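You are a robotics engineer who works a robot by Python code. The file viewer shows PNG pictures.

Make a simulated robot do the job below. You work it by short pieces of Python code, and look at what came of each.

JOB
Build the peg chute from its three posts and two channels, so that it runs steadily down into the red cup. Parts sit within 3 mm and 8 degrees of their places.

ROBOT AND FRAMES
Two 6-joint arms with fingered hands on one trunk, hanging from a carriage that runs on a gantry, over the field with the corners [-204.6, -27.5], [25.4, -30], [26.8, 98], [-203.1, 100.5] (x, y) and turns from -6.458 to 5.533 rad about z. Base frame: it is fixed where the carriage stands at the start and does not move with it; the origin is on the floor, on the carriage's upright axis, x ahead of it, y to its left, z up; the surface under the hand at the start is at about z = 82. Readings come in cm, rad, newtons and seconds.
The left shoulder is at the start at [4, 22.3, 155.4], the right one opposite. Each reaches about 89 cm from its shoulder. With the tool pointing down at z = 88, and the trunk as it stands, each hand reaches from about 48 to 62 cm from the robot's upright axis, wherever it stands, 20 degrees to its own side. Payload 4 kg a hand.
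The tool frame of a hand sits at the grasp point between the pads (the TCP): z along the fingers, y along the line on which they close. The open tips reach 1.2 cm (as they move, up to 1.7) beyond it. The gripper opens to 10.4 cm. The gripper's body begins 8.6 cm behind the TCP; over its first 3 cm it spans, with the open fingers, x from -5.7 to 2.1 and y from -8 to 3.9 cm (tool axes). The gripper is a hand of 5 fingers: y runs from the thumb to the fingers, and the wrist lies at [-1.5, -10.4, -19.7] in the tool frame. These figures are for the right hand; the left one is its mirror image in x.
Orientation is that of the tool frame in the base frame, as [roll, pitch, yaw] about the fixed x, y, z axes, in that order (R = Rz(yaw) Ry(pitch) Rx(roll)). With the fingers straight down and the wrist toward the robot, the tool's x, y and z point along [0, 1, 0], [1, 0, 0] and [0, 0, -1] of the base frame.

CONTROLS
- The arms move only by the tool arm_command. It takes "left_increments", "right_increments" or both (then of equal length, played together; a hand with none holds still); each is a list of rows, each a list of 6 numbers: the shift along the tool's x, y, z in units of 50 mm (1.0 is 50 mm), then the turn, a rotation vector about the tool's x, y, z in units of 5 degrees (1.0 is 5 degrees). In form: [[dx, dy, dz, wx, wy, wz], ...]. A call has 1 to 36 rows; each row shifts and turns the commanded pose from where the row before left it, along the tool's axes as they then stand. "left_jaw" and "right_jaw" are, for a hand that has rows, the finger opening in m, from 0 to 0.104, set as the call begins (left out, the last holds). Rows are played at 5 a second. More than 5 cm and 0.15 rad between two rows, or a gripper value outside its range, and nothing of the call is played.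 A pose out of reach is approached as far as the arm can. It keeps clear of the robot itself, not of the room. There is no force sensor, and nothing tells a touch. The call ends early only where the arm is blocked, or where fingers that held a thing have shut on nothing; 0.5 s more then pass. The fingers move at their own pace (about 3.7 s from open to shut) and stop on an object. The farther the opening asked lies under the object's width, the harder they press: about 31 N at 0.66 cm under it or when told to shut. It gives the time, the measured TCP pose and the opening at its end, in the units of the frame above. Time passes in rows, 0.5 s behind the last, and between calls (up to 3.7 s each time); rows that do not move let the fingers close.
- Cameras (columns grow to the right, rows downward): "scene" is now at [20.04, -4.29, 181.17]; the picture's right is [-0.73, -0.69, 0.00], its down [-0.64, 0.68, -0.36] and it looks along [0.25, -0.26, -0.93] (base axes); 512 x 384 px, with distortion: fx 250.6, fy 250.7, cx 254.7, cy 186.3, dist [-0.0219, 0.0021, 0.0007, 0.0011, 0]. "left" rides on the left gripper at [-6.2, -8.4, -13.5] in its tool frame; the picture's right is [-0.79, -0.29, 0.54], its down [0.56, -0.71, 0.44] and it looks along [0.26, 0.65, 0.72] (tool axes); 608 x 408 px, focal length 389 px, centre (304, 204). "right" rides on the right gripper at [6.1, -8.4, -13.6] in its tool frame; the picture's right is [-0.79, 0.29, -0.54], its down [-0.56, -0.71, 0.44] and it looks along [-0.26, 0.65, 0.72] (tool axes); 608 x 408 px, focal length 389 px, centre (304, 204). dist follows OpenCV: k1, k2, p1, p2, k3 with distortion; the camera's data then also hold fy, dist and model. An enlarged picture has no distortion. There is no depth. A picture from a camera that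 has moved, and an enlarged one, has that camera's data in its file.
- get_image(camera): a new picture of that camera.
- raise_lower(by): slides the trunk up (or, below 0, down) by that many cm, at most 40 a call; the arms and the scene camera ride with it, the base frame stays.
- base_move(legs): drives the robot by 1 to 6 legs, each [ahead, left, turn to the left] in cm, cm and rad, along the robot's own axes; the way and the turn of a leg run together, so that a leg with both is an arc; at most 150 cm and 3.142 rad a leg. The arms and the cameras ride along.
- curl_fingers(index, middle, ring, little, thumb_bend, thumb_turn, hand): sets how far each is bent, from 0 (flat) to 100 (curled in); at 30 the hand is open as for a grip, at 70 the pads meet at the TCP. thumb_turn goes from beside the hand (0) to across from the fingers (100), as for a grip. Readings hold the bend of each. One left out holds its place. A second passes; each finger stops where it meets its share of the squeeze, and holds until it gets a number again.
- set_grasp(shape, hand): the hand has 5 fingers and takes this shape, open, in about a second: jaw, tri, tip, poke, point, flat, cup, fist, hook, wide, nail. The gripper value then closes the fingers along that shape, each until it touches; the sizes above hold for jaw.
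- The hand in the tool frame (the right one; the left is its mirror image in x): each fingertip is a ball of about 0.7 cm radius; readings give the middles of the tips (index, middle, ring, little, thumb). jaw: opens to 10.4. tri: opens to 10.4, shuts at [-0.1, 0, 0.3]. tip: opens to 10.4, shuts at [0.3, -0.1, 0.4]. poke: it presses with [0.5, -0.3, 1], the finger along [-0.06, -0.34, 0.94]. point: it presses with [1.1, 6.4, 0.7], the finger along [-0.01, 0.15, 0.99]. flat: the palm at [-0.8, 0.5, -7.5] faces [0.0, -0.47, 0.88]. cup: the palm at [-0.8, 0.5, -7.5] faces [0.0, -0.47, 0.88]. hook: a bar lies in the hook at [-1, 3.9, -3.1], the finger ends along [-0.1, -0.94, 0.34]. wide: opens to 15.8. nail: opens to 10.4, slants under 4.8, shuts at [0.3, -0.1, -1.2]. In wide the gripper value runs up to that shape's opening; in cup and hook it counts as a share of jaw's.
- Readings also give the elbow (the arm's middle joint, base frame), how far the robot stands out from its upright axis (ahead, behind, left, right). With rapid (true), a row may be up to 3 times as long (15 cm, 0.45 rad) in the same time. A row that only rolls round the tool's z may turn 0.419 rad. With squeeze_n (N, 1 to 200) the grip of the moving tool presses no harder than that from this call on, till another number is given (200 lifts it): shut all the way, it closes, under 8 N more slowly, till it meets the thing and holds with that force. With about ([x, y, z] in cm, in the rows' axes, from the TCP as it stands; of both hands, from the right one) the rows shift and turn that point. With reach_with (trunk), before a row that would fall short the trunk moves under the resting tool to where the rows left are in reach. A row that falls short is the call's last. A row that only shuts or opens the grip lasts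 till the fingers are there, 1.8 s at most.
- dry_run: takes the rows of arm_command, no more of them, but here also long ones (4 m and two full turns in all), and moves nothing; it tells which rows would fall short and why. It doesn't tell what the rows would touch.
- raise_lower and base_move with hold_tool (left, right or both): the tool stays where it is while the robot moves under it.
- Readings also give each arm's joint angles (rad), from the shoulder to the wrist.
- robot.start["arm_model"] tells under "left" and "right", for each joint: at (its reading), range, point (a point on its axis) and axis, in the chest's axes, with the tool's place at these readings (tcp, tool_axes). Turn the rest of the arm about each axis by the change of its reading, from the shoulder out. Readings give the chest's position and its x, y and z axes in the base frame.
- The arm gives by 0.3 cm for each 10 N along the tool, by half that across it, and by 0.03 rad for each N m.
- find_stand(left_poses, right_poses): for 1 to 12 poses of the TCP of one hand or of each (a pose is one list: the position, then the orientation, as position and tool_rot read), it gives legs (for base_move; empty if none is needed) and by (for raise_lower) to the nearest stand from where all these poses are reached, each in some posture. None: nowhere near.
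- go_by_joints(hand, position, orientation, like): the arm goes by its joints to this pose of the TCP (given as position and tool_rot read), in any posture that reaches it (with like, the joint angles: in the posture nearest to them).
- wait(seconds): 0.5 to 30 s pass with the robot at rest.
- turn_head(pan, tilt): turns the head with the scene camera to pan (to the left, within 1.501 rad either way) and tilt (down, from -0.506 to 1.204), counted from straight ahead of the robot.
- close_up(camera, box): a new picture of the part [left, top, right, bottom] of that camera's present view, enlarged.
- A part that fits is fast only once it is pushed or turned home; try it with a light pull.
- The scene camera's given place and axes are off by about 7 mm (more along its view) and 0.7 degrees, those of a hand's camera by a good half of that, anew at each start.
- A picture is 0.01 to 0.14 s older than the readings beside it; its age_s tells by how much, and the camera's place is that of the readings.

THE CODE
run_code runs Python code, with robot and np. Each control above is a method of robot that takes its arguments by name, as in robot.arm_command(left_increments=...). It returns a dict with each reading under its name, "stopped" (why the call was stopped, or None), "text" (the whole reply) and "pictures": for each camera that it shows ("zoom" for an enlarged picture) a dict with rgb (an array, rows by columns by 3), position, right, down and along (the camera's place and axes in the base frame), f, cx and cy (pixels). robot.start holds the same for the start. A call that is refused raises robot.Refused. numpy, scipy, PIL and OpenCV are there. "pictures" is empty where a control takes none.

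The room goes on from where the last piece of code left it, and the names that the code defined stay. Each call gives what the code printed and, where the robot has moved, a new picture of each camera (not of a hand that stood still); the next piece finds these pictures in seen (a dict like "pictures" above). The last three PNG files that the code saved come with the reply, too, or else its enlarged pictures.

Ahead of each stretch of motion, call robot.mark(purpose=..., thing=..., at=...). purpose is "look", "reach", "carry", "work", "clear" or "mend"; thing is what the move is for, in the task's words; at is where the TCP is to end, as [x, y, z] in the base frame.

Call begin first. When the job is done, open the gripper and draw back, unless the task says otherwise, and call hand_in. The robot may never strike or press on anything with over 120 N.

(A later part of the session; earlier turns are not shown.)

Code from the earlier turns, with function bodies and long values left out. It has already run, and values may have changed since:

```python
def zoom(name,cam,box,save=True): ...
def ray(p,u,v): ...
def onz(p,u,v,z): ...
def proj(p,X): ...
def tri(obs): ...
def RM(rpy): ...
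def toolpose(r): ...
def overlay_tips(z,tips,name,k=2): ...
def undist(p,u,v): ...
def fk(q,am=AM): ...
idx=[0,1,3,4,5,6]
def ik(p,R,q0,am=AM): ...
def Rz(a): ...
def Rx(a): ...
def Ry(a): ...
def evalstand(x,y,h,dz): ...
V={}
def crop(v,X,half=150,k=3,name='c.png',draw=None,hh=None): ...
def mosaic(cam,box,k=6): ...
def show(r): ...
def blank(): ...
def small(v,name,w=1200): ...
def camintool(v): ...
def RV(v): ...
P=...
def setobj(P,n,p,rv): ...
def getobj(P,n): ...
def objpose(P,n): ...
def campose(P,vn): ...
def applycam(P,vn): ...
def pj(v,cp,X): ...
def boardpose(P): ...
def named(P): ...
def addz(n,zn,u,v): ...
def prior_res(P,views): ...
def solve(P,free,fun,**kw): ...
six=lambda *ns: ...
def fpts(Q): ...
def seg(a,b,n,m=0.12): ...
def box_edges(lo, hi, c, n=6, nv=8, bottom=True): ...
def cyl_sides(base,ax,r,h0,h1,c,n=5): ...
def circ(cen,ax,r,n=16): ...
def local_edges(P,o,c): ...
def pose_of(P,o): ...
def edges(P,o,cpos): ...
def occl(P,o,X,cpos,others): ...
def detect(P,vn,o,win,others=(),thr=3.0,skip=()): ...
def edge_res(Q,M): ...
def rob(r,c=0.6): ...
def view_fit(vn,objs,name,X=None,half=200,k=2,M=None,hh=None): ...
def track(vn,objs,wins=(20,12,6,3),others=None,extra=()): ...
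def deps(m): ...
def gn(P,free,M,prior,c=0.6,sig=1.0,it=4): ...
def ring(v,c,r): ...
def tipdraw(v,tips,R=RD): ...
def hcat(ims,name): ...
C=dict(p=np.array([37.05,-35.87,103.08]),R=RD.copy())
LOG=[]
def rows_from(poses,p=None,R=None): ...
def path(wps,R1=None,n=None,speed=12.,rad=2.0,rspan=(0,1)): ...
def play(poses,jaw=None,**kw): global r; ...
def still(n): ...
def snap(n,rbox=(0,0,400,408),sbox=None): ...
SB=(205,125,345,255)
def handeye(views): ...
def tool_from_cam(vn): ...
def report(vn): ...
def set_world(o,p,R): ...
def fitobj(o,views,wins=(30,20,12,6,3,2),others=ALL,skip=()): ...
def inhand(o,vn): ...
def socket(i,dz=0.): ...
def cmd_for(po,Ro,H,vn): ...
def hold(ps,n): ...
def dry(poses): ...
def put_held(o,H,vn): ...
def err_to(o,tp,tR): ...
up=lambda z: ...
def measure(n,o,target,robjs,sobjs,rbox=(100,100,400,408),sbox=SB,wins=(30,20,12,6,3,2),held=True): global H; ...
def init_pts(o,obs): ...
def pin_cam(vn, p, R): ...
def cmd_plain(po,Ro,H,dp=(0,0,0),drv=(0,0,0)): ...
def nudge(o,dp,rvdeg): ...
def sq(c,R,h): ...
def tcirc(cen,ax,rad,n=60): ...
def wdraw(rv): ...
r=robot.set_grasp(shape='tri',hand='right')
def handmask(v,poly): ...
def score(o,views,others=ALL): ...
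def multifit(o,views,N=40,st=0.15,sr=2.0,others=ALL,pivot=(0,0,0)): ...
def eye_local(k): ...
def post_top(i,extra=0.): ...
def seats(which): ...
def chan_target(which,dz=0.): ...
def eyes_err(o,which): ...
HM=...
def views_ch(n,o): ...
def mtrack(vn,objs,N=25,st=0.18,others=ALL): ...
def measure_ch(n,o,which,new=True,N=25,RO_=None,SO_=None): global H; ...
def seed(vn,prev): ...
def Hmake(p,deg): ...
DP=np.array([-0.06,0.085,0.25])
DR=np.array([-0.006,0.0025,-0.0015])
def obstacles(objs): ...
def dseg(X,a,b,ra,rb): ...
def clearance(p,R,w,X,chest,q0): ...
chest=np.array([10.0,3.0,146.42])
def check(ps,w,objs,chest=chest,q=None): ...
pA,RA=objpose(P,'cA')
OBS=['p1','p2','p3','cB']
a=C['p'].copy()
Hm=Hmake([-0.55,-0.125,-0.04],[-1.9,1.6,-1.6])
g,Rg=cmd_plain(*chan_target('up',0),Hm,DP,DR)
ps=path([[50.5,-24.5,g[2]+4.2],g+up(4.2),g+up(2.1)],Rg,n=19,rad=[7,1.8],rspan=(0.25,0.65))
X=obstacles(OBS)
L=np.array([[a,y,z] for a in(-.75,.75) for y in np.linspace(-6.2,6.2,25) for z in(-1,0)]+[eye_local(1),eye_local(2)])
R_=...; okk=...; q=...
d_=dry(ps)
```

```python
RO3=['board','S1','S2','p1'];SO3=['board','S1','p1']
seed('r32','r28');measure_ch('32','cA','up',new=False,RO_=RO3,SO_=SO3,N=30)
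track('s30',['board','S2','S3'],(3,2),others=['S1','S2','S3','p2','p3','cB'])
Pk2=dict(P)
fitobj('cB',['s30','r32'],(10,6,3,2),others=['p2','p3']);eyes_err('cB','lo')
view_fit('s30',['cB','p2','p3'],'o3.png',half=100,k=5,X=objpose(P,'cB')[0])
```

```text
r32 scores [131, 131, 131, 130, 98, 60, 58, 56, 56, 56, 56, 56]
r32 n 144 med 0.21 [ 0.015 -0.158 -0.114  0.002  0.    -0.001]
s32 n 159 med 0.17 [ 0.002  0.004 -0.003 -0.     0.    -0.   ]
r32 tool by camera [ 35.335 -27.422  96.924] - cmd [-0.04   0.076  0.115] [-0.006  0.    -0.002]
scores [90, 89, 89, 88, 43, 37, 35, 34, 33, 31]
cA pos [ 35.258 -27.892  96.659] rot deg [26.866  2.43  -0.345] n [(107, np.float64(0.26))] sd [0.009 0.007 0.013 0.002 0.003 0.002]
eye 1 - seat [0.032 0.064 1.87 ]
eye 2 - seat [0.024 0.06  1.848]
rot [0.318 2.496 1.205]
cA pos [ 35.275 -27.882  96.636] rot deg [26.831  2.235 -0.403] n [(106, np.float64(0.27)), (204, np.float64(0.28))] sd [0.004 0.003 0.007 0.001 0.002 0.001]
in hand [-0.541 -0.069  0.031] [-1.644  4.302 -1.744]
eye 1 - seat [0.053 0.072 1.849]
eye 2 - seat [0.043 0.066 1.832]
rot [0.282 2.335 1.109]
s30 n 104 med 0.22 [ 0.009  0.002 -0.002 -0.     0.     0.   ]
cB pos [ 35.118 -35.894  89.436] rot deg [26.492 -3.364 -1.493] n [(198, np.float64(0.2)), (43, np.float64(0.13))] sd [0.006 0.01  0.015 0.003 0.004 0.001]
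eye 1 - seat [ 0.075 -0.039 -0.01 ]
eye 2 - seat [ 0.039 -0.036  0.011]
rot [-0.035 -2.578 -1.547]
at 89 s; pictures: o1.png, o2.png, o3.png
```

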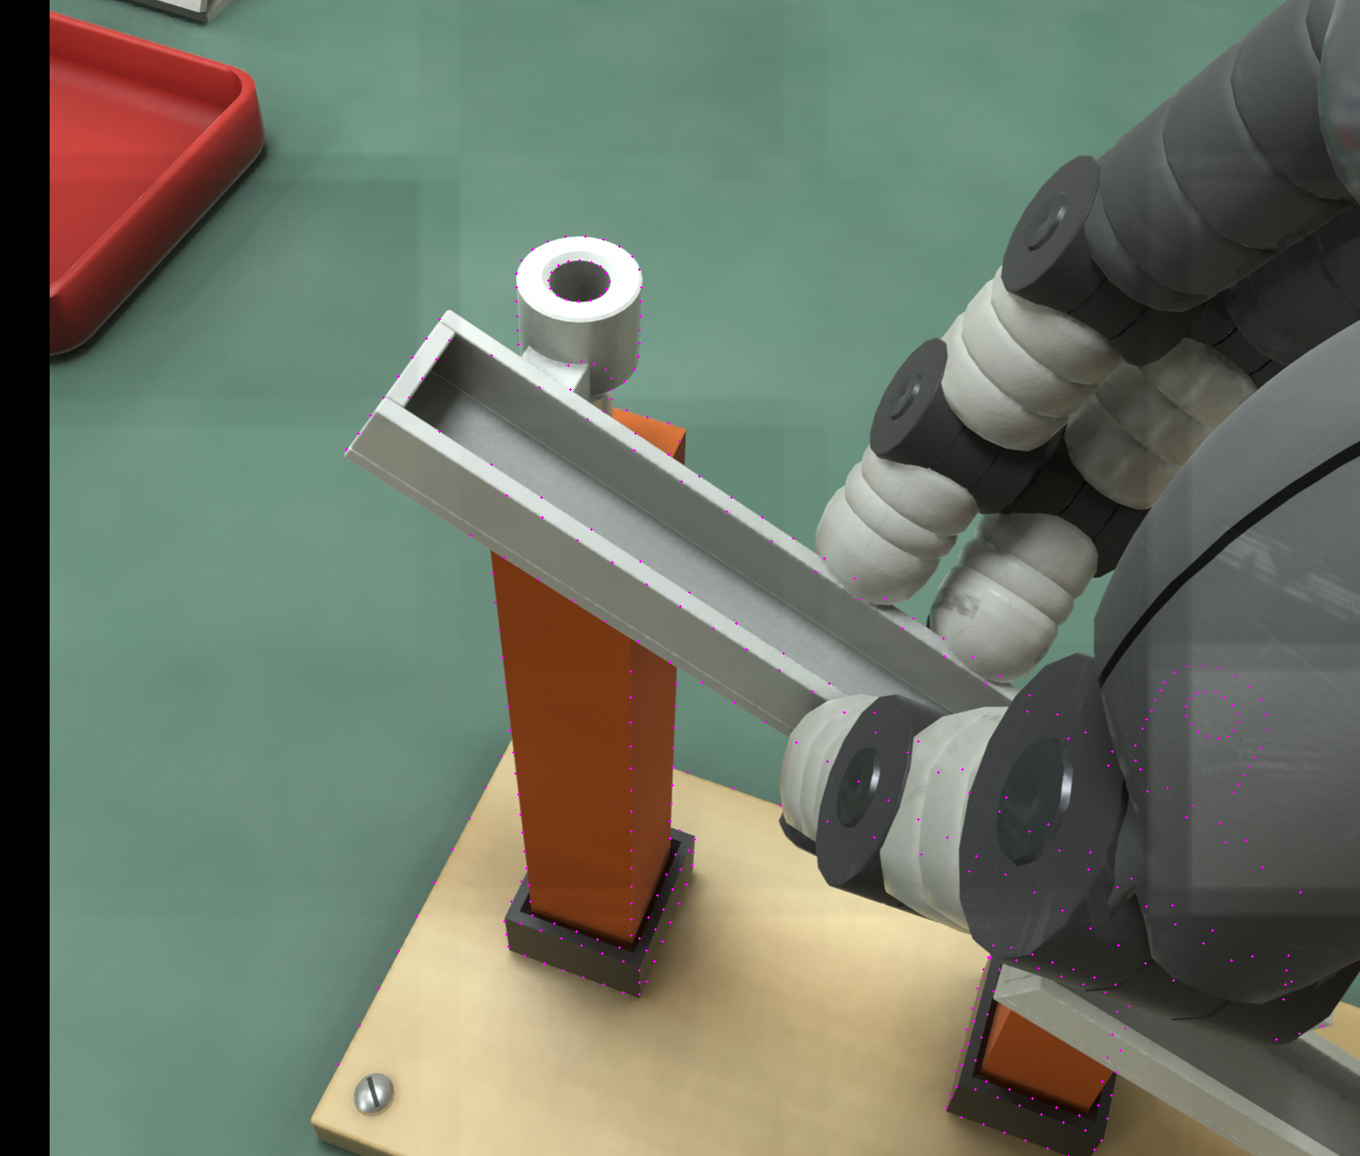

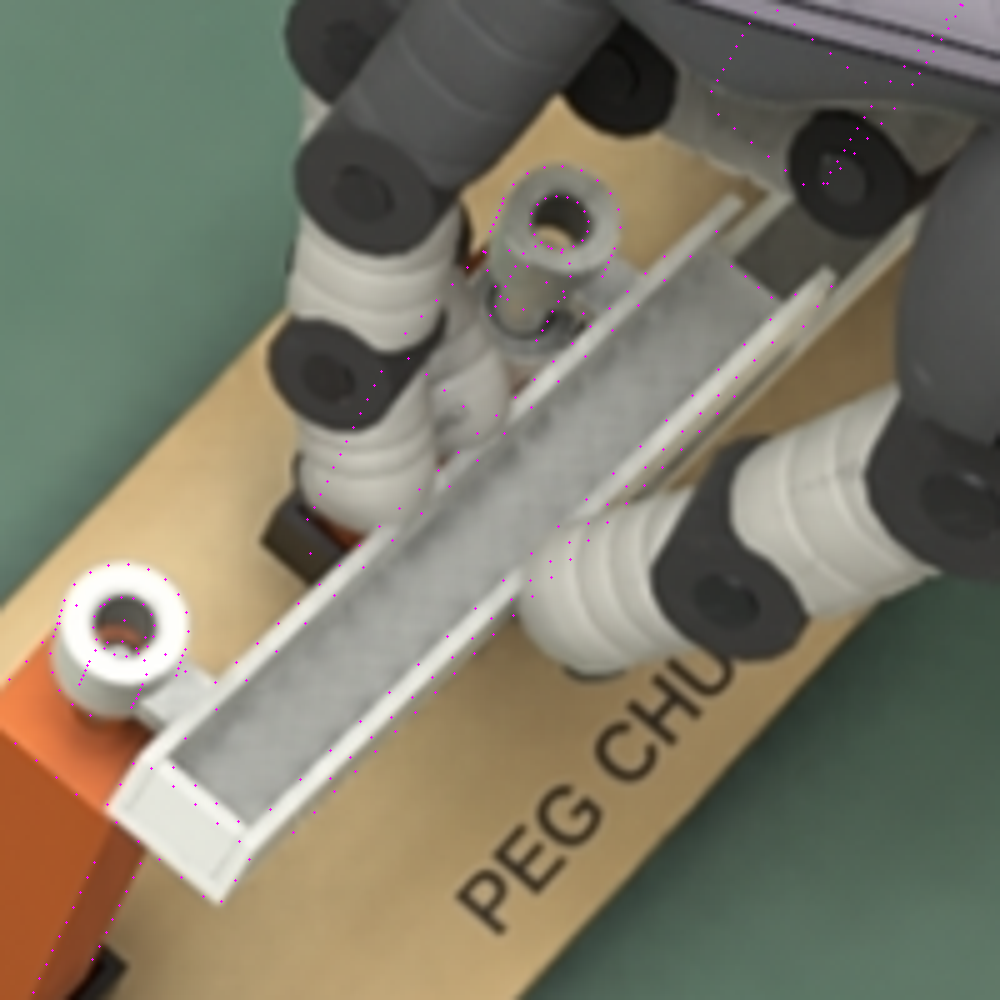

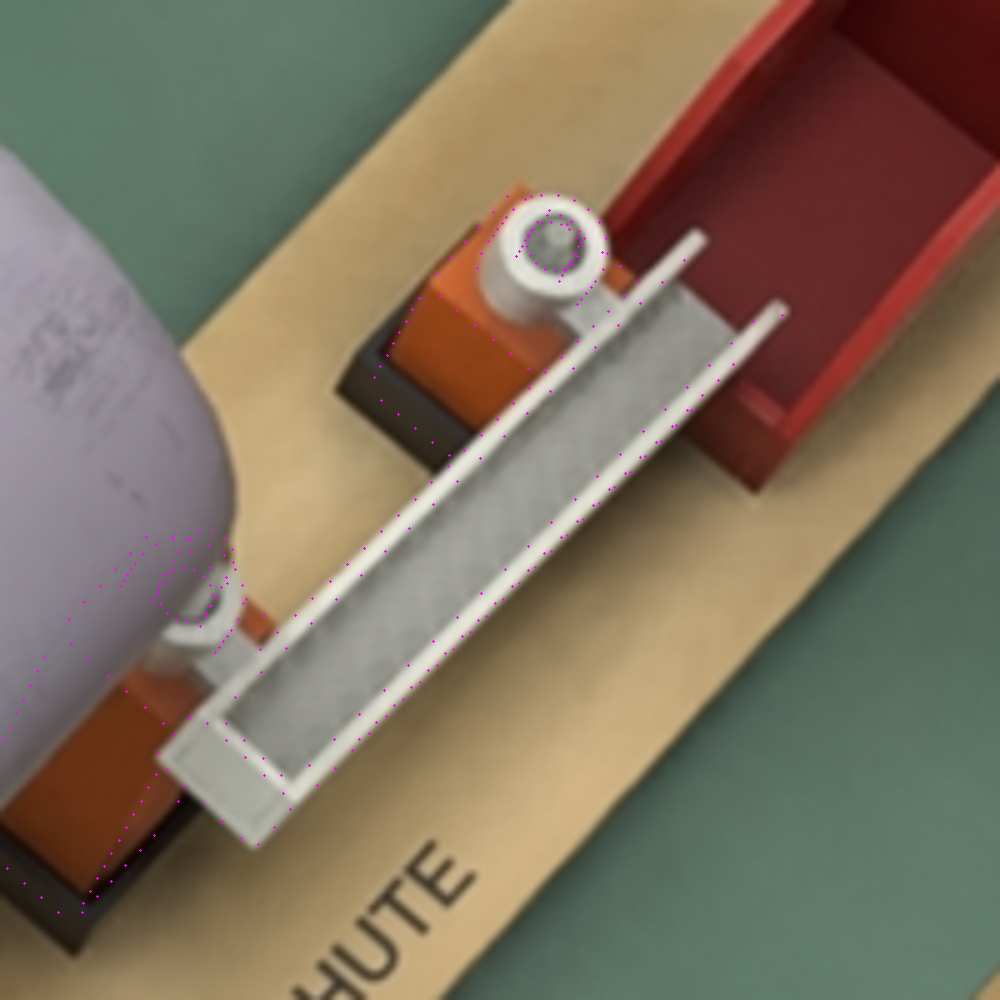

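```python
P['p2.x']+=0.04;P['p2.y']-=0.03
Hm=Hmake([-0.543,-0.085,0.015],[-1.8,3.8,-1.7])
g,Rg=cmd_for(*chan_target('up',0),Hm,'r32')
ps=[(g+up(z),Rg) for z in(1.85,1.78,1.6,1.4,1.15,0.95,0.85)]
print(dry(ps));play(ps);show(r)
snap('33',(100,100,470,408),SB);seed('r33','r32');H=Hm;measure_ch('33','cA','up',new=False,RO_=['board','S1','S2'],SO_=['board','S1'],N=30)
```

```text
every row is in reach
t 90.7 stopped None cmd [ 35.331 -27.546  95.739] read-cmd [ 0.149 -0.054  0.001] rot [-0.003 -0.002  0.001] w 1.05 chest [10.02, 2.98, 146.45]
stopped None
clock 90.7
right_position [35.48, -27.6, 95.74]
right_tool_rot [3.057, -0.496, 1.598]
right_gripper_width 1.05
right_bend [67.0, 66.0, 100.0, 100.0, 65.0, 100.0]
right_fingertips [[0.59, 1.25, 0.36], [-0.98, 1.19, 0.42], [-2.72, -0.52, -6.25], [-4.34, -0.8, -6.89], [-0.01, -1.41, 0.35]]
right_joint angles [-0.871, 0.707, 0.0, 2.147, 0.749, -0.347, 0.335]
right_elbow [-4.05, -41.45, 127.21]
left_position [59.36, 45.5, 107.45]
chest position [10.02, 2.98, 146.45]
r33 scores [92, 92, 92, 73, 58, 56, 54, 53, 53, 53, 50, 49]
r33 n 97 med 0.19 [-0.014 -0.137 -0.26   0.001 -0.001  0.001]
s33 n 88 med 0.17 [ 0.001  0.004 -0.003 -0.     0.    -0.   ]
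r33 tool by camera [ 35.448 -27.429  95.914] - cmd [0.116 0.117 0.175] [-0.005 -0.003  0.001]
scores [85, 69, 26, 26, 23, 20, 20, 20, 19, 19]
cA pos [ 35.353 -27.868  95.768] rot deg [21.949 -6.801 -0.149] n [(104, np.float64(0.38))] sd [0.008 0.006 0.012 0.002 0.003 0.002]
eye 1 - seat [0.051 0.153 0.864]
eye 2 - seat [ 0.322 -0.136  1.541]
rot [-4.614 -6.493 -1.02 ]
cA pos [ 35.373 -27.852  95.738] rot deg [21.917 -6.964 -0.253] n [(104, np.float64(0.37)), (219, np.float64(0.4))] sd [0.005 0.004 0.007 0.002 0.003 0.001]
in hand [-0.454 -0.083 -0.052] [-6.443 -2.463  0.266]
eye 1 - seat [0.079 0.165 0.836]
eye 2 - seat [ 0.338 -0.126  1.516]
rot [-4.64  -6.607 -1.152]
at 91 s; pictures: scene, right, o1.png, o2.png
```

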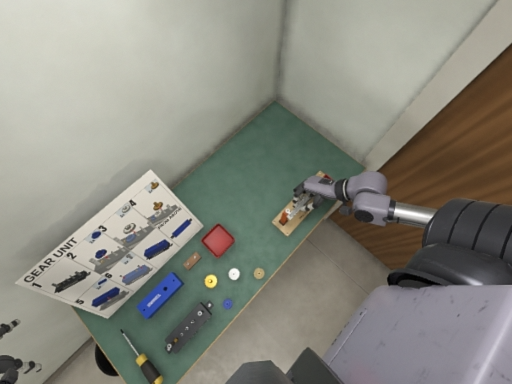

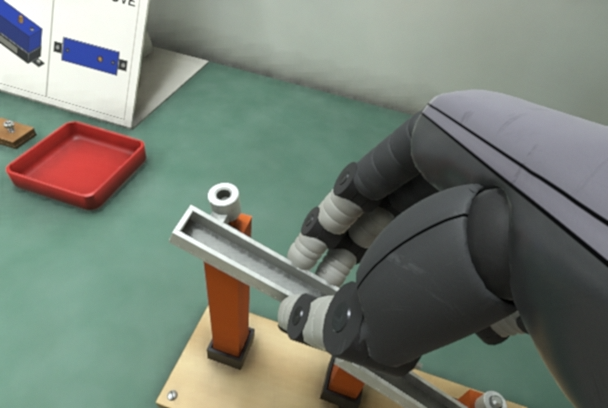

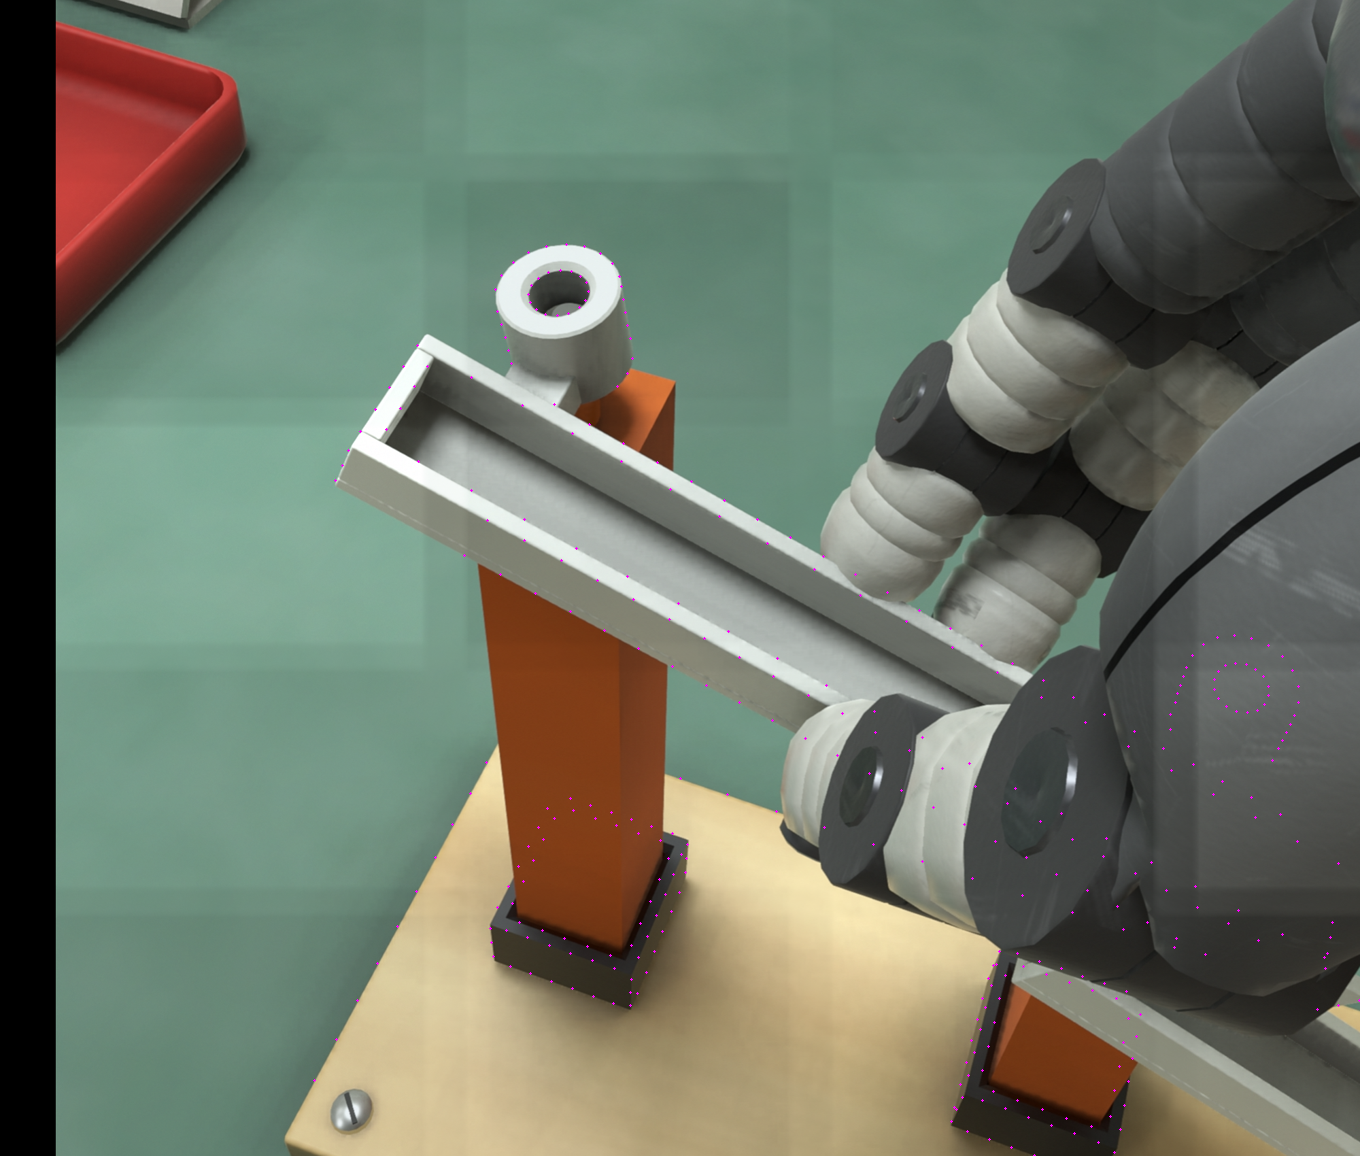

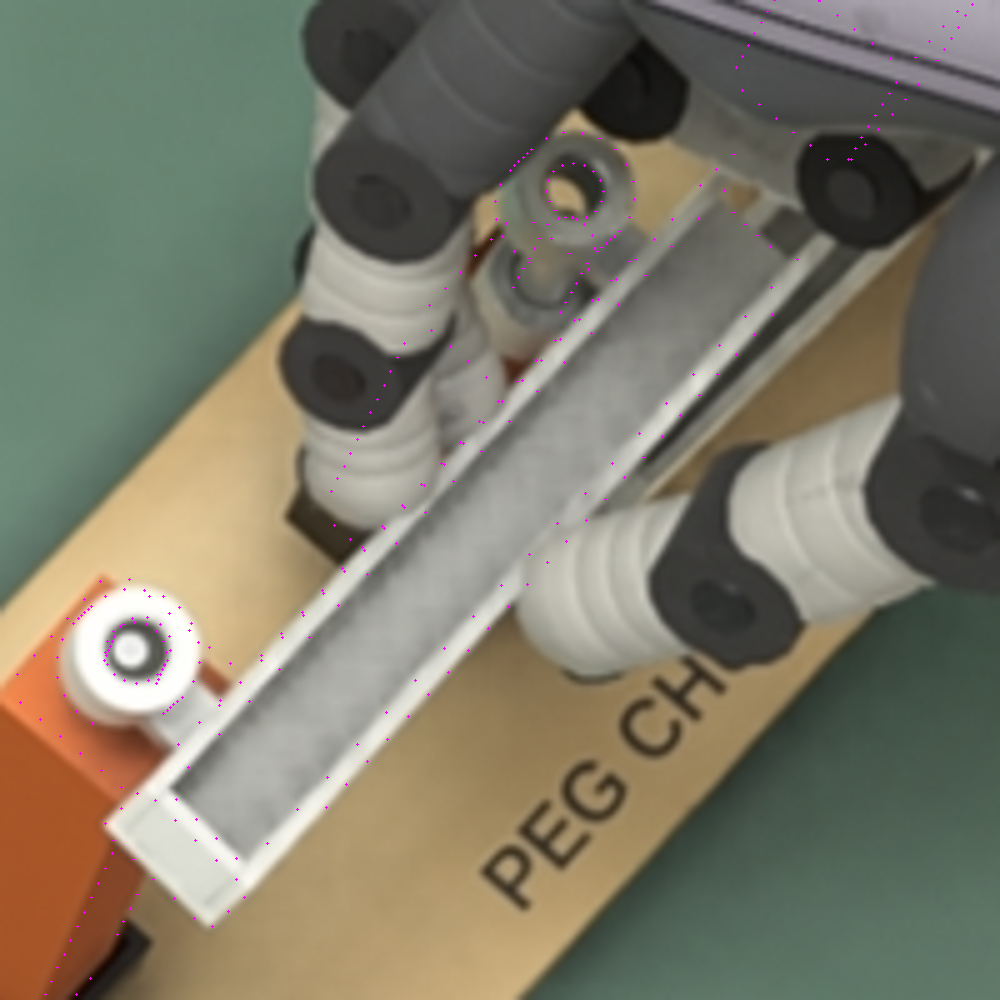

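```python
qp=None
for c,rr_ in LOG[-13:]:
    qm=np.array(rr_['right_joint angles']);q,e,m=ik(c['p']-[9.96,3.02,146.4],c['R'],qm)
    pf,Rf,_=fk(qm)
    print(rr_['clock'],c['p'],'dq cmd',None if qp is None else (q-qp)[idx],'meas-cmd',(qm-q)[idx],'fk-cmd',pf+[9.96,3.02,146.4]-c['p']);qp=q
Pk3=dict(P)
fitobj('p1',['r33','s33'],(16,10,6,3,2));err_to('p1',*socket(1));print(post_top(1,1.0)-(socket(1)[0]))
P.update({k:Pk3[k] for k in six('p1')})
a,_=crop(V['s32'],post_top(2,2),28,12,None,[np.array([post_top(2,1.2),post_top(2,2.7)]),tcirc(post_top(2,1.2),[0,0,1],0.3)]);b,_=crop(V['s33'],post_top(2,2),28,12,None,[np.array([post_top(2,1.2),post_top(2,2.7)]),tcirc(post_top(2,1.2),[0,0,1],0.3)]);hcat([a,b],'o1.png')
```

```text
57.9 [ 47.  -38.   92.5] dq cmd None meas-cmd [ 0.002  0.003 -0.003  0.006 -0.001 -0.007] fk-cmd [ 0.017 -0.108 -0.042]
62.1 [ 56.342 -22.927  83.25 ] dq cmd [ 0.345 -0.478 -0.474 -0.183  0.173 -0.398] meas-cmd [ 0.001  0.001  0.001  0.004 -0.003 -0.004] fk-cmd [0.029 0.007 0.036]
64.4 [ 56.342 -22.927  83.32 ] dq cmd [-0.001 -0.     0.003 -0.    -0.002 -0.   ] meas-cmd [-0.     0.002 -0.003  0.004  0.001 -0.004] fk-cmd [-0.087 -0.054 -0.133]
68.9 [ 35.183 -35.184  92.947] dq cmd [-0.841  0.97   0.558  1.235  0.524  0.042] meas-cmd [-0.006  0.001  0.004 -0.031  0.003  0.029] fk-cmd [-0.036 -0.025  0.108]
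70.0 [ 35.327 -35.456  92.518] dq cmd [ 0.035  0.075 -0.053  0.533 -0.001 -0.429] meas-cmd [-0.008  0.001  0.008 -0.067  0.004  0.062] fk-cmd [-0.032 -0.174  0.084]
71.9 [ 35.27  -35.413  91.527] dq cmd [ 0.028 -0.08  -0.01  -0.223 -0.056  0.132] meas-cmd [-0.003  0.003  0.003 -0.014 -0.001  0.014] fk-cmd [-0.044 -0.065  0.048]
74.2 [ 35.285 -35.403  89.452] dq cmd [ 0.069 -0.079 -0.074  0.059 -0.076 -0.123] meas-cmd [ 0.001  0.001  0.003 -0.025 -0.004  0.023] fk-cmd [ 0.094 -0.088  0.069]
75.1 [ 35.115 -35.403  89.252] dq cmd [ 0.001 -0.004 -0.006  0.014 -0.002 -0.018] meas-cmd [-0.003  0.007  0.008 -0.024  0.001  0.026] fk-cmd [ 0.126 -0.084  0.228]
76.4 [ 35.135 -35.403  89.452] dq cmd [-0.006  0.007  0.007 -0.006  0.006  0.012] meas-cmd [-0.001  0.003  0.004 -0.021 -0.003  0.02 ] fk-cmd [ 0.014 -0.09   0.074]
80.9 [ 50.525 -22.968  83.42 ] dq cmd [ 0.55  -0.89  -0.259 -1.611 -0.404  0.38 ] meas-cmd [ 0.003  0.003 -0.001  0.002 -0.006 -0.002] fk-cmd [ 0.059 -0.115  0.017]
84.5 [ 50.525 -22.968  83.28 ] dq cmd [ 0.001  0.    -0.006  0.     0.005  0.   ] meas-cmd [ 0.002  0.002 -0.001  0.001 -0.006  0.   ] fk-cmd [-0.033 -0.067 -0.04 ]
88.8 [ 35.375 -27.498  96.809] dq cmd [-0.684  0.777  0.61   0.709  0.324  0.418] meas-cmd [-0.    -0.001 -0.    -0.01  -0.002  0.005] fk-cmd [-0.019 -0.086 -0.038]
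90.7 [ 35.331 -27.546  95.739] dq cmd [ 0.014 -0.051 -0.032  0.042  0.024 -0.094] meas-cmd [ 0.002 -0.     0.    -0.002 -0.003 -0.001] fk-cmd [ 0.084 -0.021  0.014]
p1 pos [ 37.022 -23.399  83.374] rot deg [-0.697  0.128  0.535] n [(37, np.float64(0.21)), (62, np.float64(0.1))] sd [0.016 0.008 0.018 0.001 0.002 0.003]
offset [ 0.009 -0.     0.133] rot deg [-0.695  0.136  1.328]
[ 0.04   0.169 14.065]
at 91 s; pictures: o1.png
```

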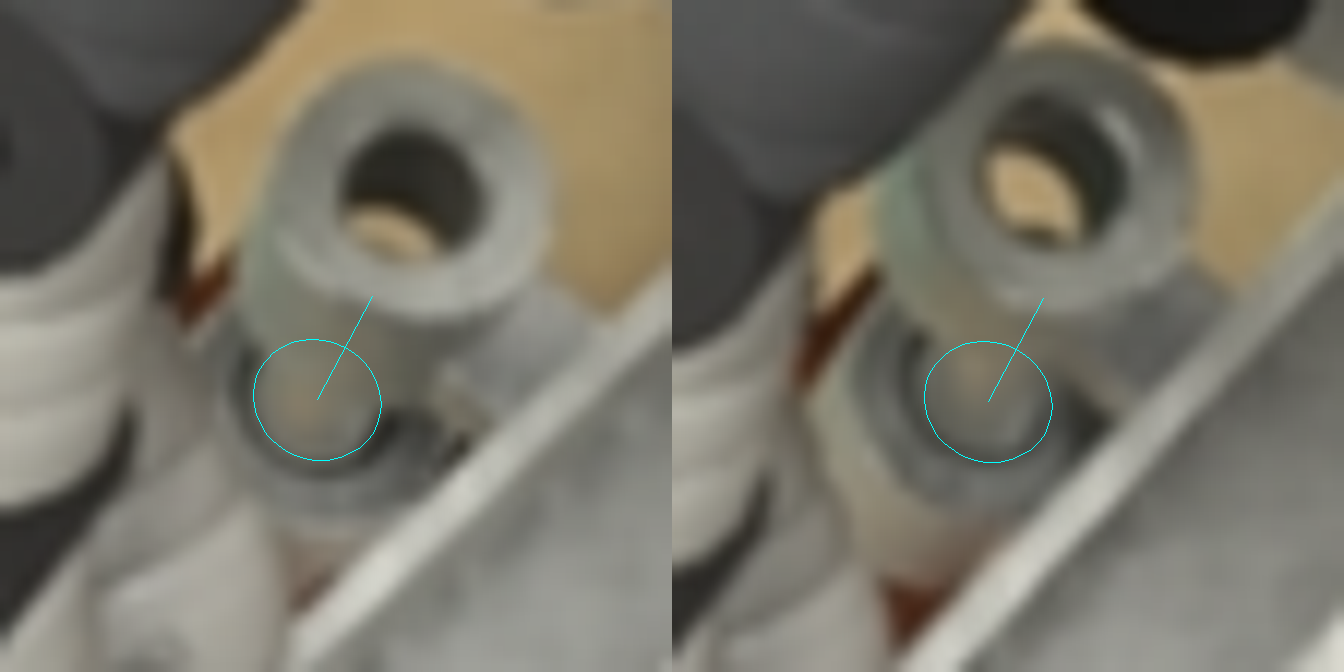

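```python
g1,R1=nudge('cA',[-0.15,0.03,0.55],[0,1.0,-1.0])
robot.mark(purpose='mend',thing='upper channel',at=g1.tolist())
ps=[(C['p']+up(0.3),C['R']),((C['p']+g1)/2+up(0.25),RV(np.radians([0,0.5,-0.5]))@C['R']),(g1,R1)]
play(ps);show(r)
def measure_up(n,prev,Hg=None,N=60):
    global H
    snap(n,(100,100,470,408),SB);seed('r'+n,'r'+prev)
    if Hg is not None: H=Hg
    measure_ch(n,'cA','up',new=False,RO_=['board','S1','S2'],SO_=['board','S1'],N=N)
measure_up('34','33',Hmake([-0.48,-0.085,-0.03],[-4,0.5,-0.5]))
```

```text
t 91.8 stopped None cmd [ 35.187 -27.515  96.29 ] read-cmd [ 0.003 -0.085 -0.06 ] rot [ 0.    -0.003  0.004] w 1.0 chest [10.02, 2.99, 146.44]
stopped None
clock 91.8
right_position [35.19, -27.6, 96.23]
right_tool_rot [3.075, -0.5, 1.575]
right_gripper_width 1.0
right_bend [67.0, 66.0, 100.0, 100.0, 66.0, 100.0]
right_fingertips [[0.65, 1.08, 0.44], [-0.98, 1.19, 0.42], [-2.74, -0.48, -6.42], [-4.34, -0.8, -6.89], [0.08, -1.49, 0.34]]
right_joint angles [-0.887, 0.717, 0.0, 2.162, 0.696, -0.353, 0.412]
right_elbow [-4.19, -41.98, 127.61]
left_position [59.36, 45.5, 107.47]
chest position [10.02, 2.99, 146.44]
r34 scores [94, 94, 94, 94, 93, 56, 53, 52, 50, 49, 48, 47]
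r34 n 99 med 0.16 [ 0.005 -0.129 -0.197  0.002 -0.     0.001]
s34 n 87 med 0.17 [ 0.001  0.005 -0.003 -0.     0.     0.   ]
r34 tool by camera [ 35.2   -27.373  96.381] - cmd [0.013 0.143 0.091] [ 0.002 -0.001  0.003]
scores [87, 86, 85, 46, 42, 32, 31, 30, 27, 26]
cA pos [ 35.078 -27.816  96.085] rot deg [21.963 -8.326 -1.353] n [(107, np.float64(0.38))] sd [0.008 0.006 0.013 0.002 0.003 0.002]
eye 1 - seat [-0.137  0.158  1.227]
eye 2 - seat [-0.007 -0.124  1.88 ]
rot [-4.504 -7.473 -2.465]
cA pos [ 35.079 -27.817  96.089] rot deg [21.831 -8.383 -1.39 ] n [(106, np.float64(0.39)), (223, np.float64(0.25))] sd [0.004 0.003 0.007 0.002 0.003 0.001]
in hand [-0.529 -0.125  0.035] [-6.724 -4.518  0.791]
eye 1 - seat [-0.133  0.158  1.223]
eye 2 - seat [-0.009 -0.13   1.893]
rot [-4.632 -7.514 -2.512]
at 92 s; pictures: scene, right, o1.png, o2.png
```

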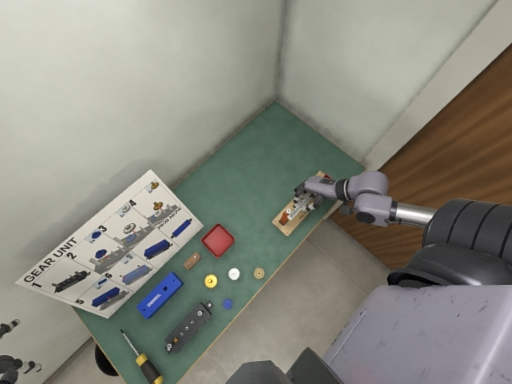

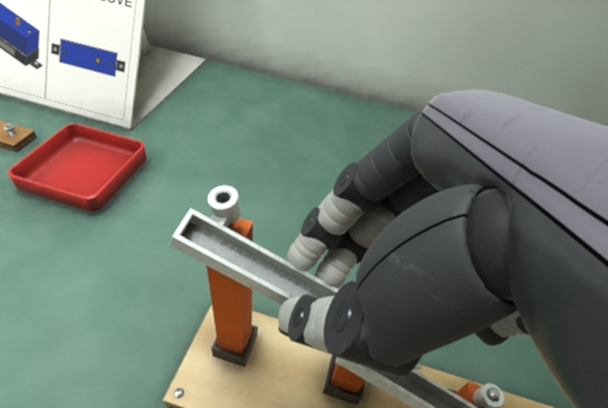

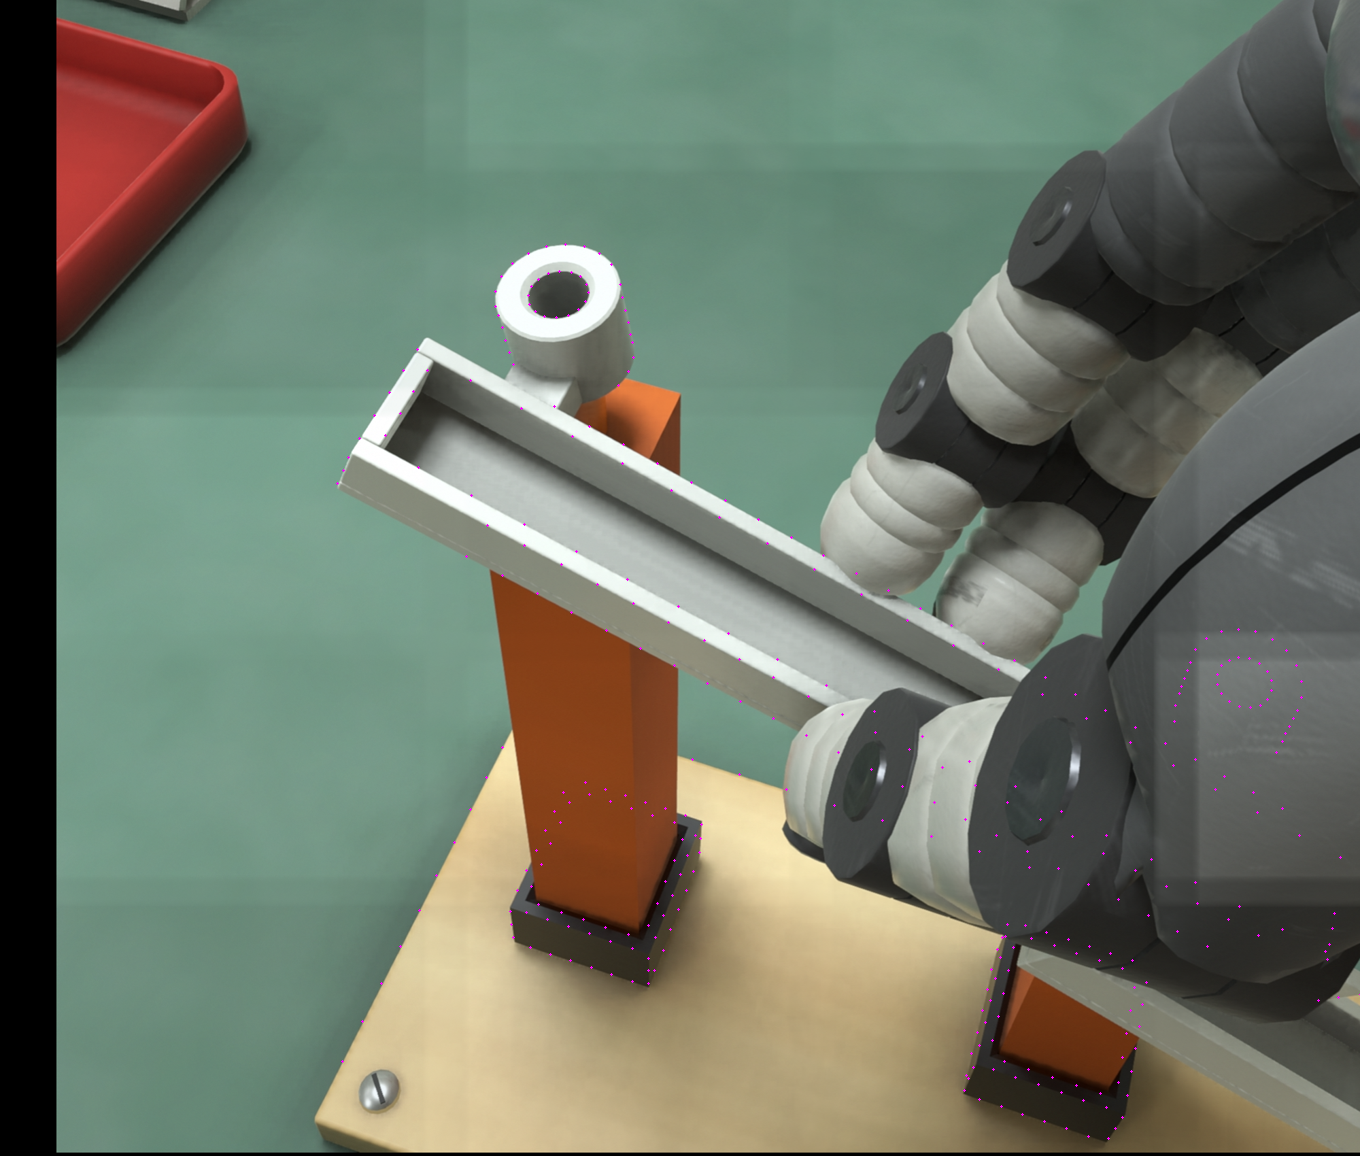

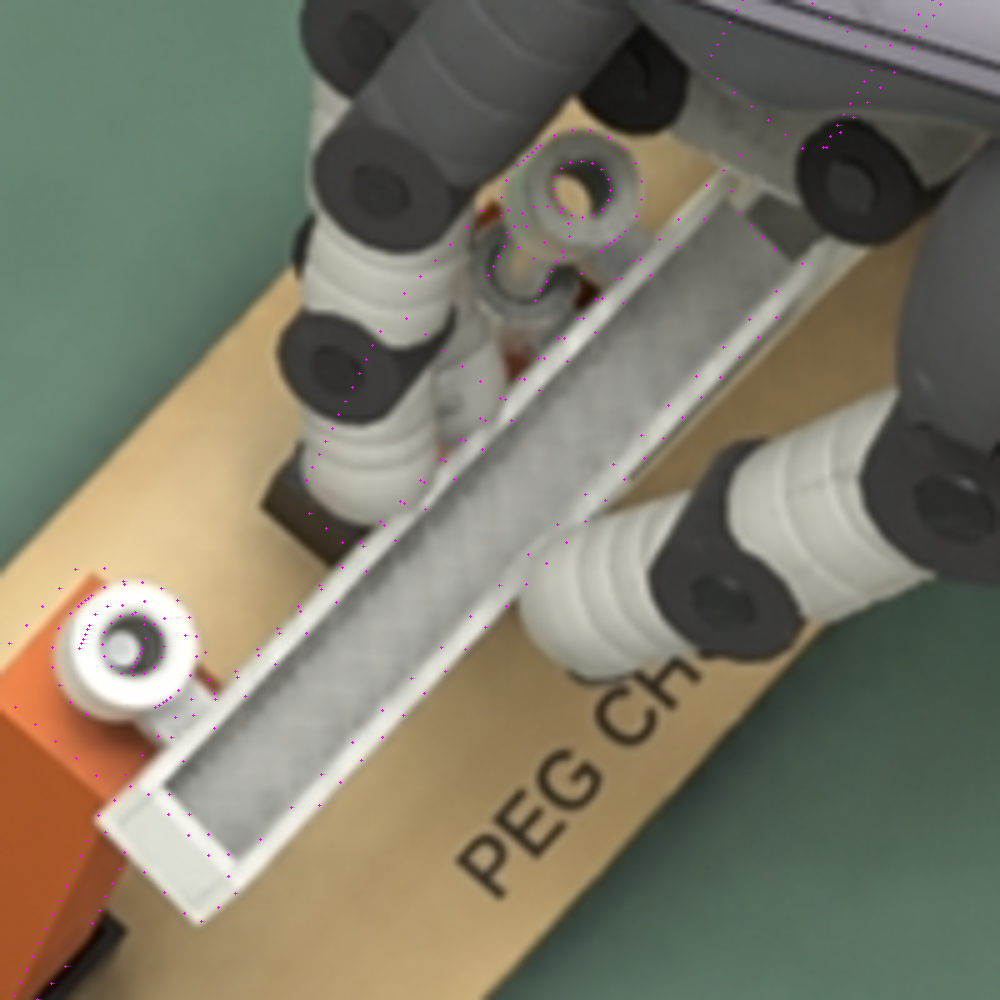

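```python
def pose_eye1(off,pitch):
    _,R=chan_target('up');R=Rx(pitch)@R
    return seats('up')[0]+np.array(off)-R@eye_local(1),R
g1,R1=cmd_for(*pose_eye1([-0.03,0.07,1.3],-2.0),H,'r34')
robot.mark(purpose='mend',thing='upper channel',at=g1.tolist())
ps=path([g1],R1,n=5);check([ps[-1],(g1-up(1.5),R1)],1.2,OBS);print(dry(ps))
play(ps);show(r)
measure_up('35','34')
```

```text
[ 35.318 -27.623  96.397] [-0.84  0.82  2.17  0.85 -0.47  0.43] 0.00 fing 2.2 elbow y -44
[ 35.318 -27.623  94.897] [-0.8   0.76  2.13  0.91 -0.51  0.34] 0.00 fing 1.4 elbow y -43
every row is in reach
t 93.2 stopped None cmd [ 35.318 -27.623  96.397] read-cmd [ 0.152 -0.167 -0.027] rot [-0.001 -0.     0.002] w 1.05 chest [10.03, 2.99, 146.44]
stopped None
clock 93.2
right_position [35.47, -27.79, 96.37]
right_tool_rot [-3.052, -0.543, 1.536]
right_gripper_width 1.05
right_bend [66.0, 66.0, 96.0, 97.0, 64.0, 100.0]
right_fingertips [[0.57, 1.23, 0.44], [-0.98, 1.19, 0.42], [-2.58, -0.71, -5.58], [-4.27, -1.07, -6.29], [0.08, -1.57, 0.35]]
right_joint angles [-0.84, 0.826, 0.0, 2.166, 0.859, -0.473, 0.429]
right_elbow [-1.51, -44.38, 128.6]
left_position [59.37, 45.51, 107.47]
chest position [10.03, 2.99, 146.44]
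r35 scores [80, 80, 80, 80, 80, 46, 46, 46, 45, 44, 44, 43]
r35 n 85 med 0.15 [ 0.017 -0.171 -0.248  0.002 -0.001 -0.   ]
s35 n 97 med 0.17 [ 0.002  0.005 -0.002 -0.     0.     0.   ]
r35 tool by camera [ 35.331 -27.566  96.509] - cmd [0.014 0.057 0.111] [-0.001 -0.001  0.001]
scores [90, 86, 85, 78, 78, 60, 58, 56, 54, 51]
cA pos [ 35.156 -27.981  96.221] rot deg [23.007  2.401 -0.914] n [(109, np.float64(0.35))] sd [0.005 0.007 0.011 0.002 0.003 0.002]
eye 1 - seat [-0.03   0.051  1.115]
eye 2 - seat [-0.153 -0.176  1.642]
rot [-3.556  2.725  0.388]
cA pos [ 35.163 -27.974  96.211] rot deg [22.897  2.359 -0.962] n [(109, np.float64(0.32)), (210, np.float64(0.21))] sd [0.003 0.004 0.007 0.002 0.003 0.001]
in hand [-0.507 -0.15   0.055] [-8.246 -1.971 -0.157]
eye 1 - seat [-0.019  0.058  1.097]
eye 2 - seat [-0.148 -0.175  1.64 ]
rot [-3.668  2.705  0.334]
at 93 s; pictures: scene, right, o1.png, o2.png
```

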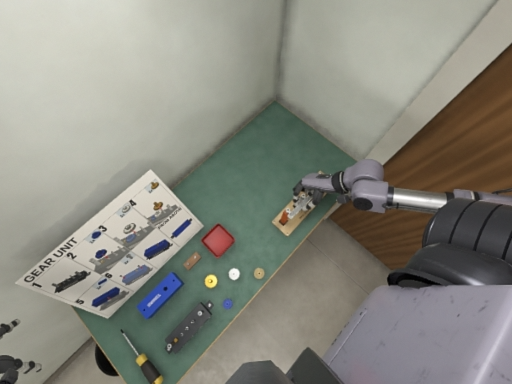

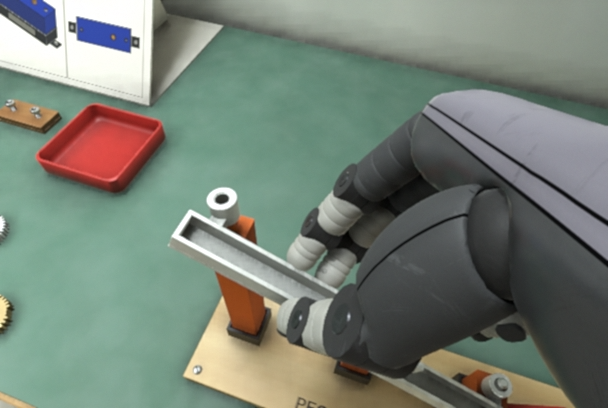

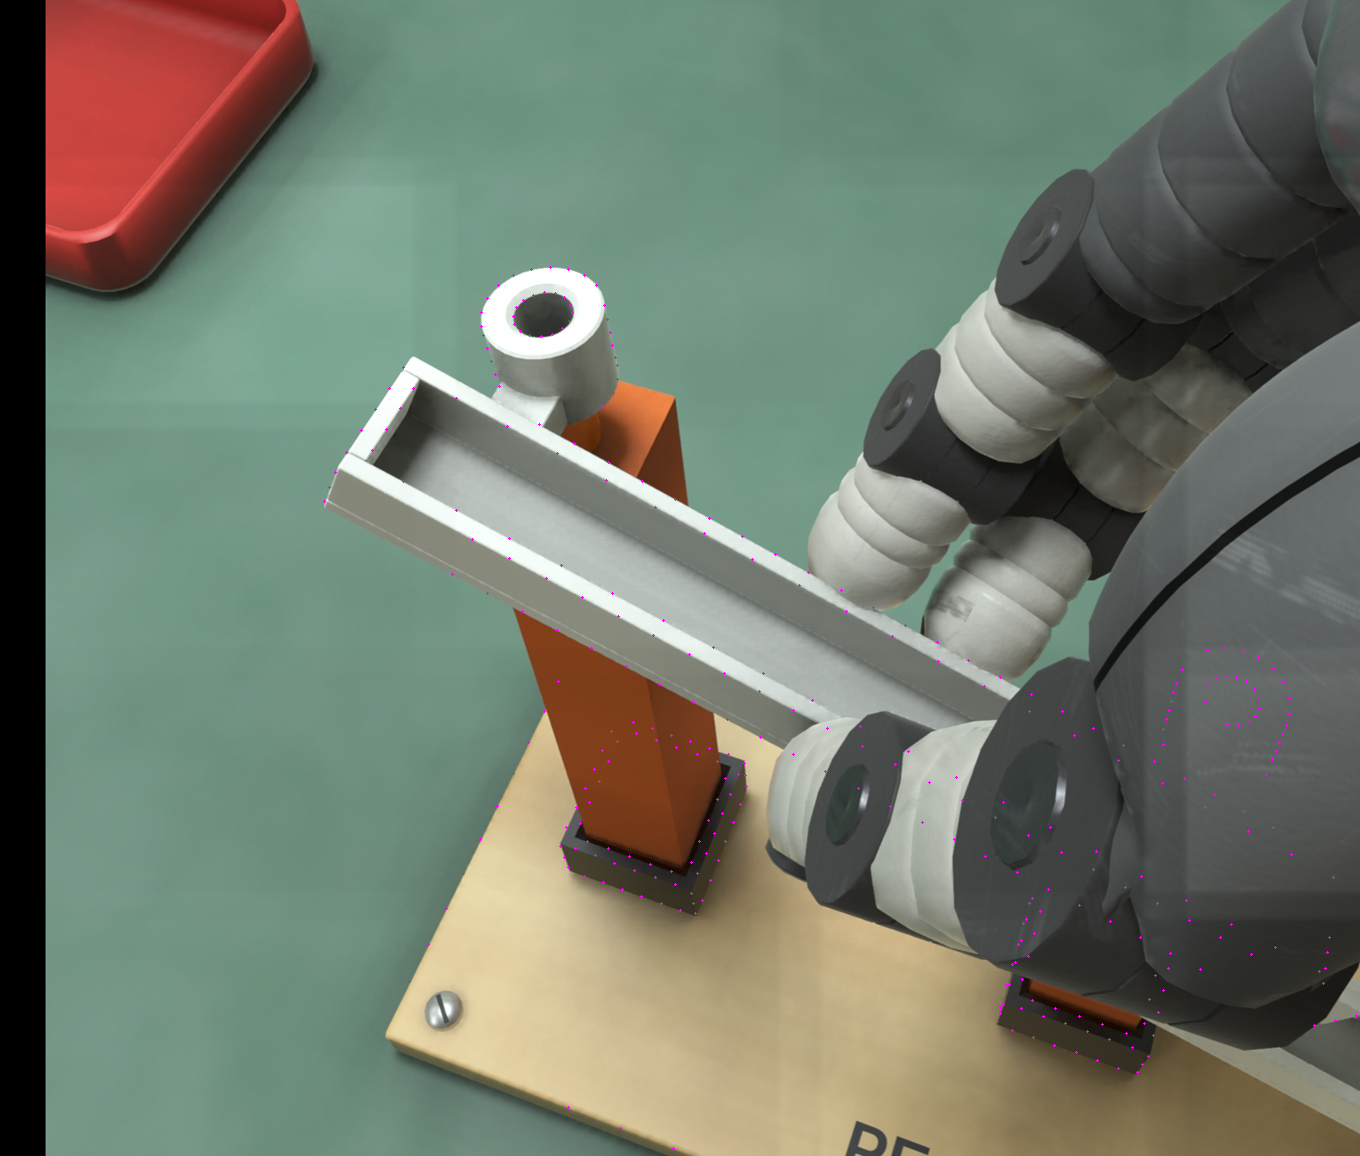

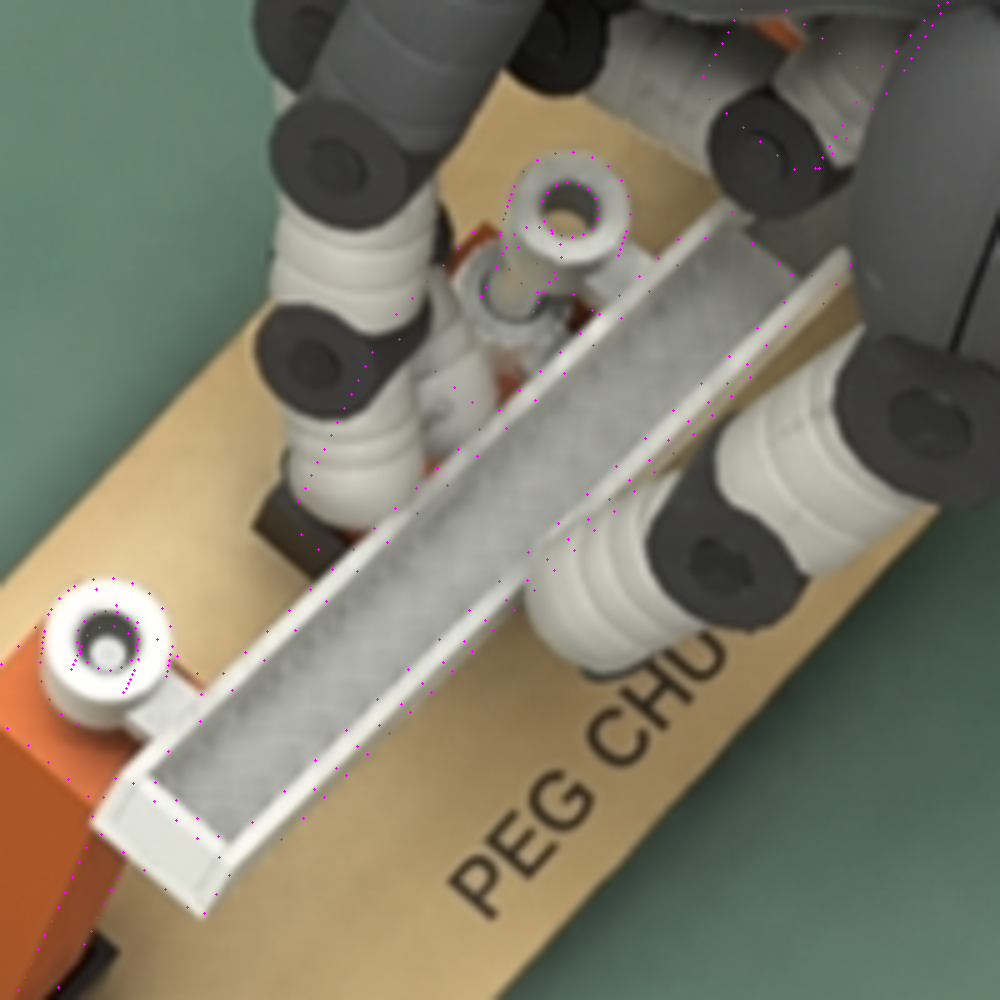

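```python
Hm=Hmake([-0.51,-0.145,0.05],[-8.1,-2.4,-0.1])
pa_=cmd_for(*pose_eye1([-0.02,0.19,1.12],-3.2),Hm,'r35')
pb_=cmd_for(*pose_eye1([-0.03,0.15,1.08],-2.3),Hm,'r35')
pc_=cmd_for(*pose_eye1([-0.04,0.09,1.0],-1.3),Hm,'r35')
play([pa_,pa_,pb_,pc_]);show(r)
measure_up('36','35',Hm)
```

```text
t 94.4 stopped None cmd [ 35.317 -27.536  96.044] read-cmd [ 0.033 -0.284 -0.094] rot [ 0.    -0.002  0.005] w 1.05 chest [10.02, 2.98, 146.44]
stopped None
clock 94.4
right_position [35.35, -27.82, 95.95]
right_tool_rot [-3.1, -0.584, 1.562]
right_gripper_width 1.05
right_bend [66.0, 66.0, 96.0, 97.0, 64.0, 100.0]
right_fingertips [[0.57, 1.23, 0.44], [-0.98, 1.19, 0.42], [-2.58, -0.71, -5.58], [-4.27, -1.07, -6.29], [0.08, -1.57, 0.35]]
right_joint angles [-0.846, 0.834, 0.0, 2.138, 0.981, -0.396, 0.323]
right_elbow [-1.44, -44.93, 128.84]
left_position [59.36, 45.5, 107.46]
chest position [10.02, 2.98, 146.44]
r36 scores [79, 79, 79, 79, 79, 79, 79, 79, 45, 45, 45, 45]
r36 n 83 med 0.13 [ 0.006 -0.066 -0.228  0.001 -0.     0.002]
s36 n 94 med 0.18 [-0.     0.005 -0.003 -0.     0.    -0.   ]
r36 tool by camera [ 35.336 -27.548  96.181] - cmd [ 0.019 -0.012  0.136] [ 0.    -0.001  0.002]
scores [90, 90, 90, 89, 89, 89, 88, 86, 73, 70]
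cA pos [ 35.174 -27.951  95.868] rot deg [25.424  0.601 -0.081] n [(106, np.float64(0.36))] sd [0.005 0.007 0.011 0.002 0.003 0.002]
eye 1 - seat [-0.087  0.037  1.024]
eye 2 - seat [-0.027 -0.035  1.2  ]
rot [-1.138  0.622  0.734]
cA pos [ 35.174 -27.951  95.871] rot deg [25.309  0.529 -0.135] n [(107, np.float64(0.39)), (208, np.float64(0.23))] sd [0.003 0.004 0.007 0.002 0.003 0.001]
in hand [-0.509 -0.156  0.041] [-8.148 -1.626  0.133]
eye 1 - seat [-0.083  0.037  1.019]
eye 2 - seat [-0.029 -0.042  1.211]
rot [-1.253  0.577  0.669]
at 94 s; pictures: scene, right, o1.png, o2.png
```

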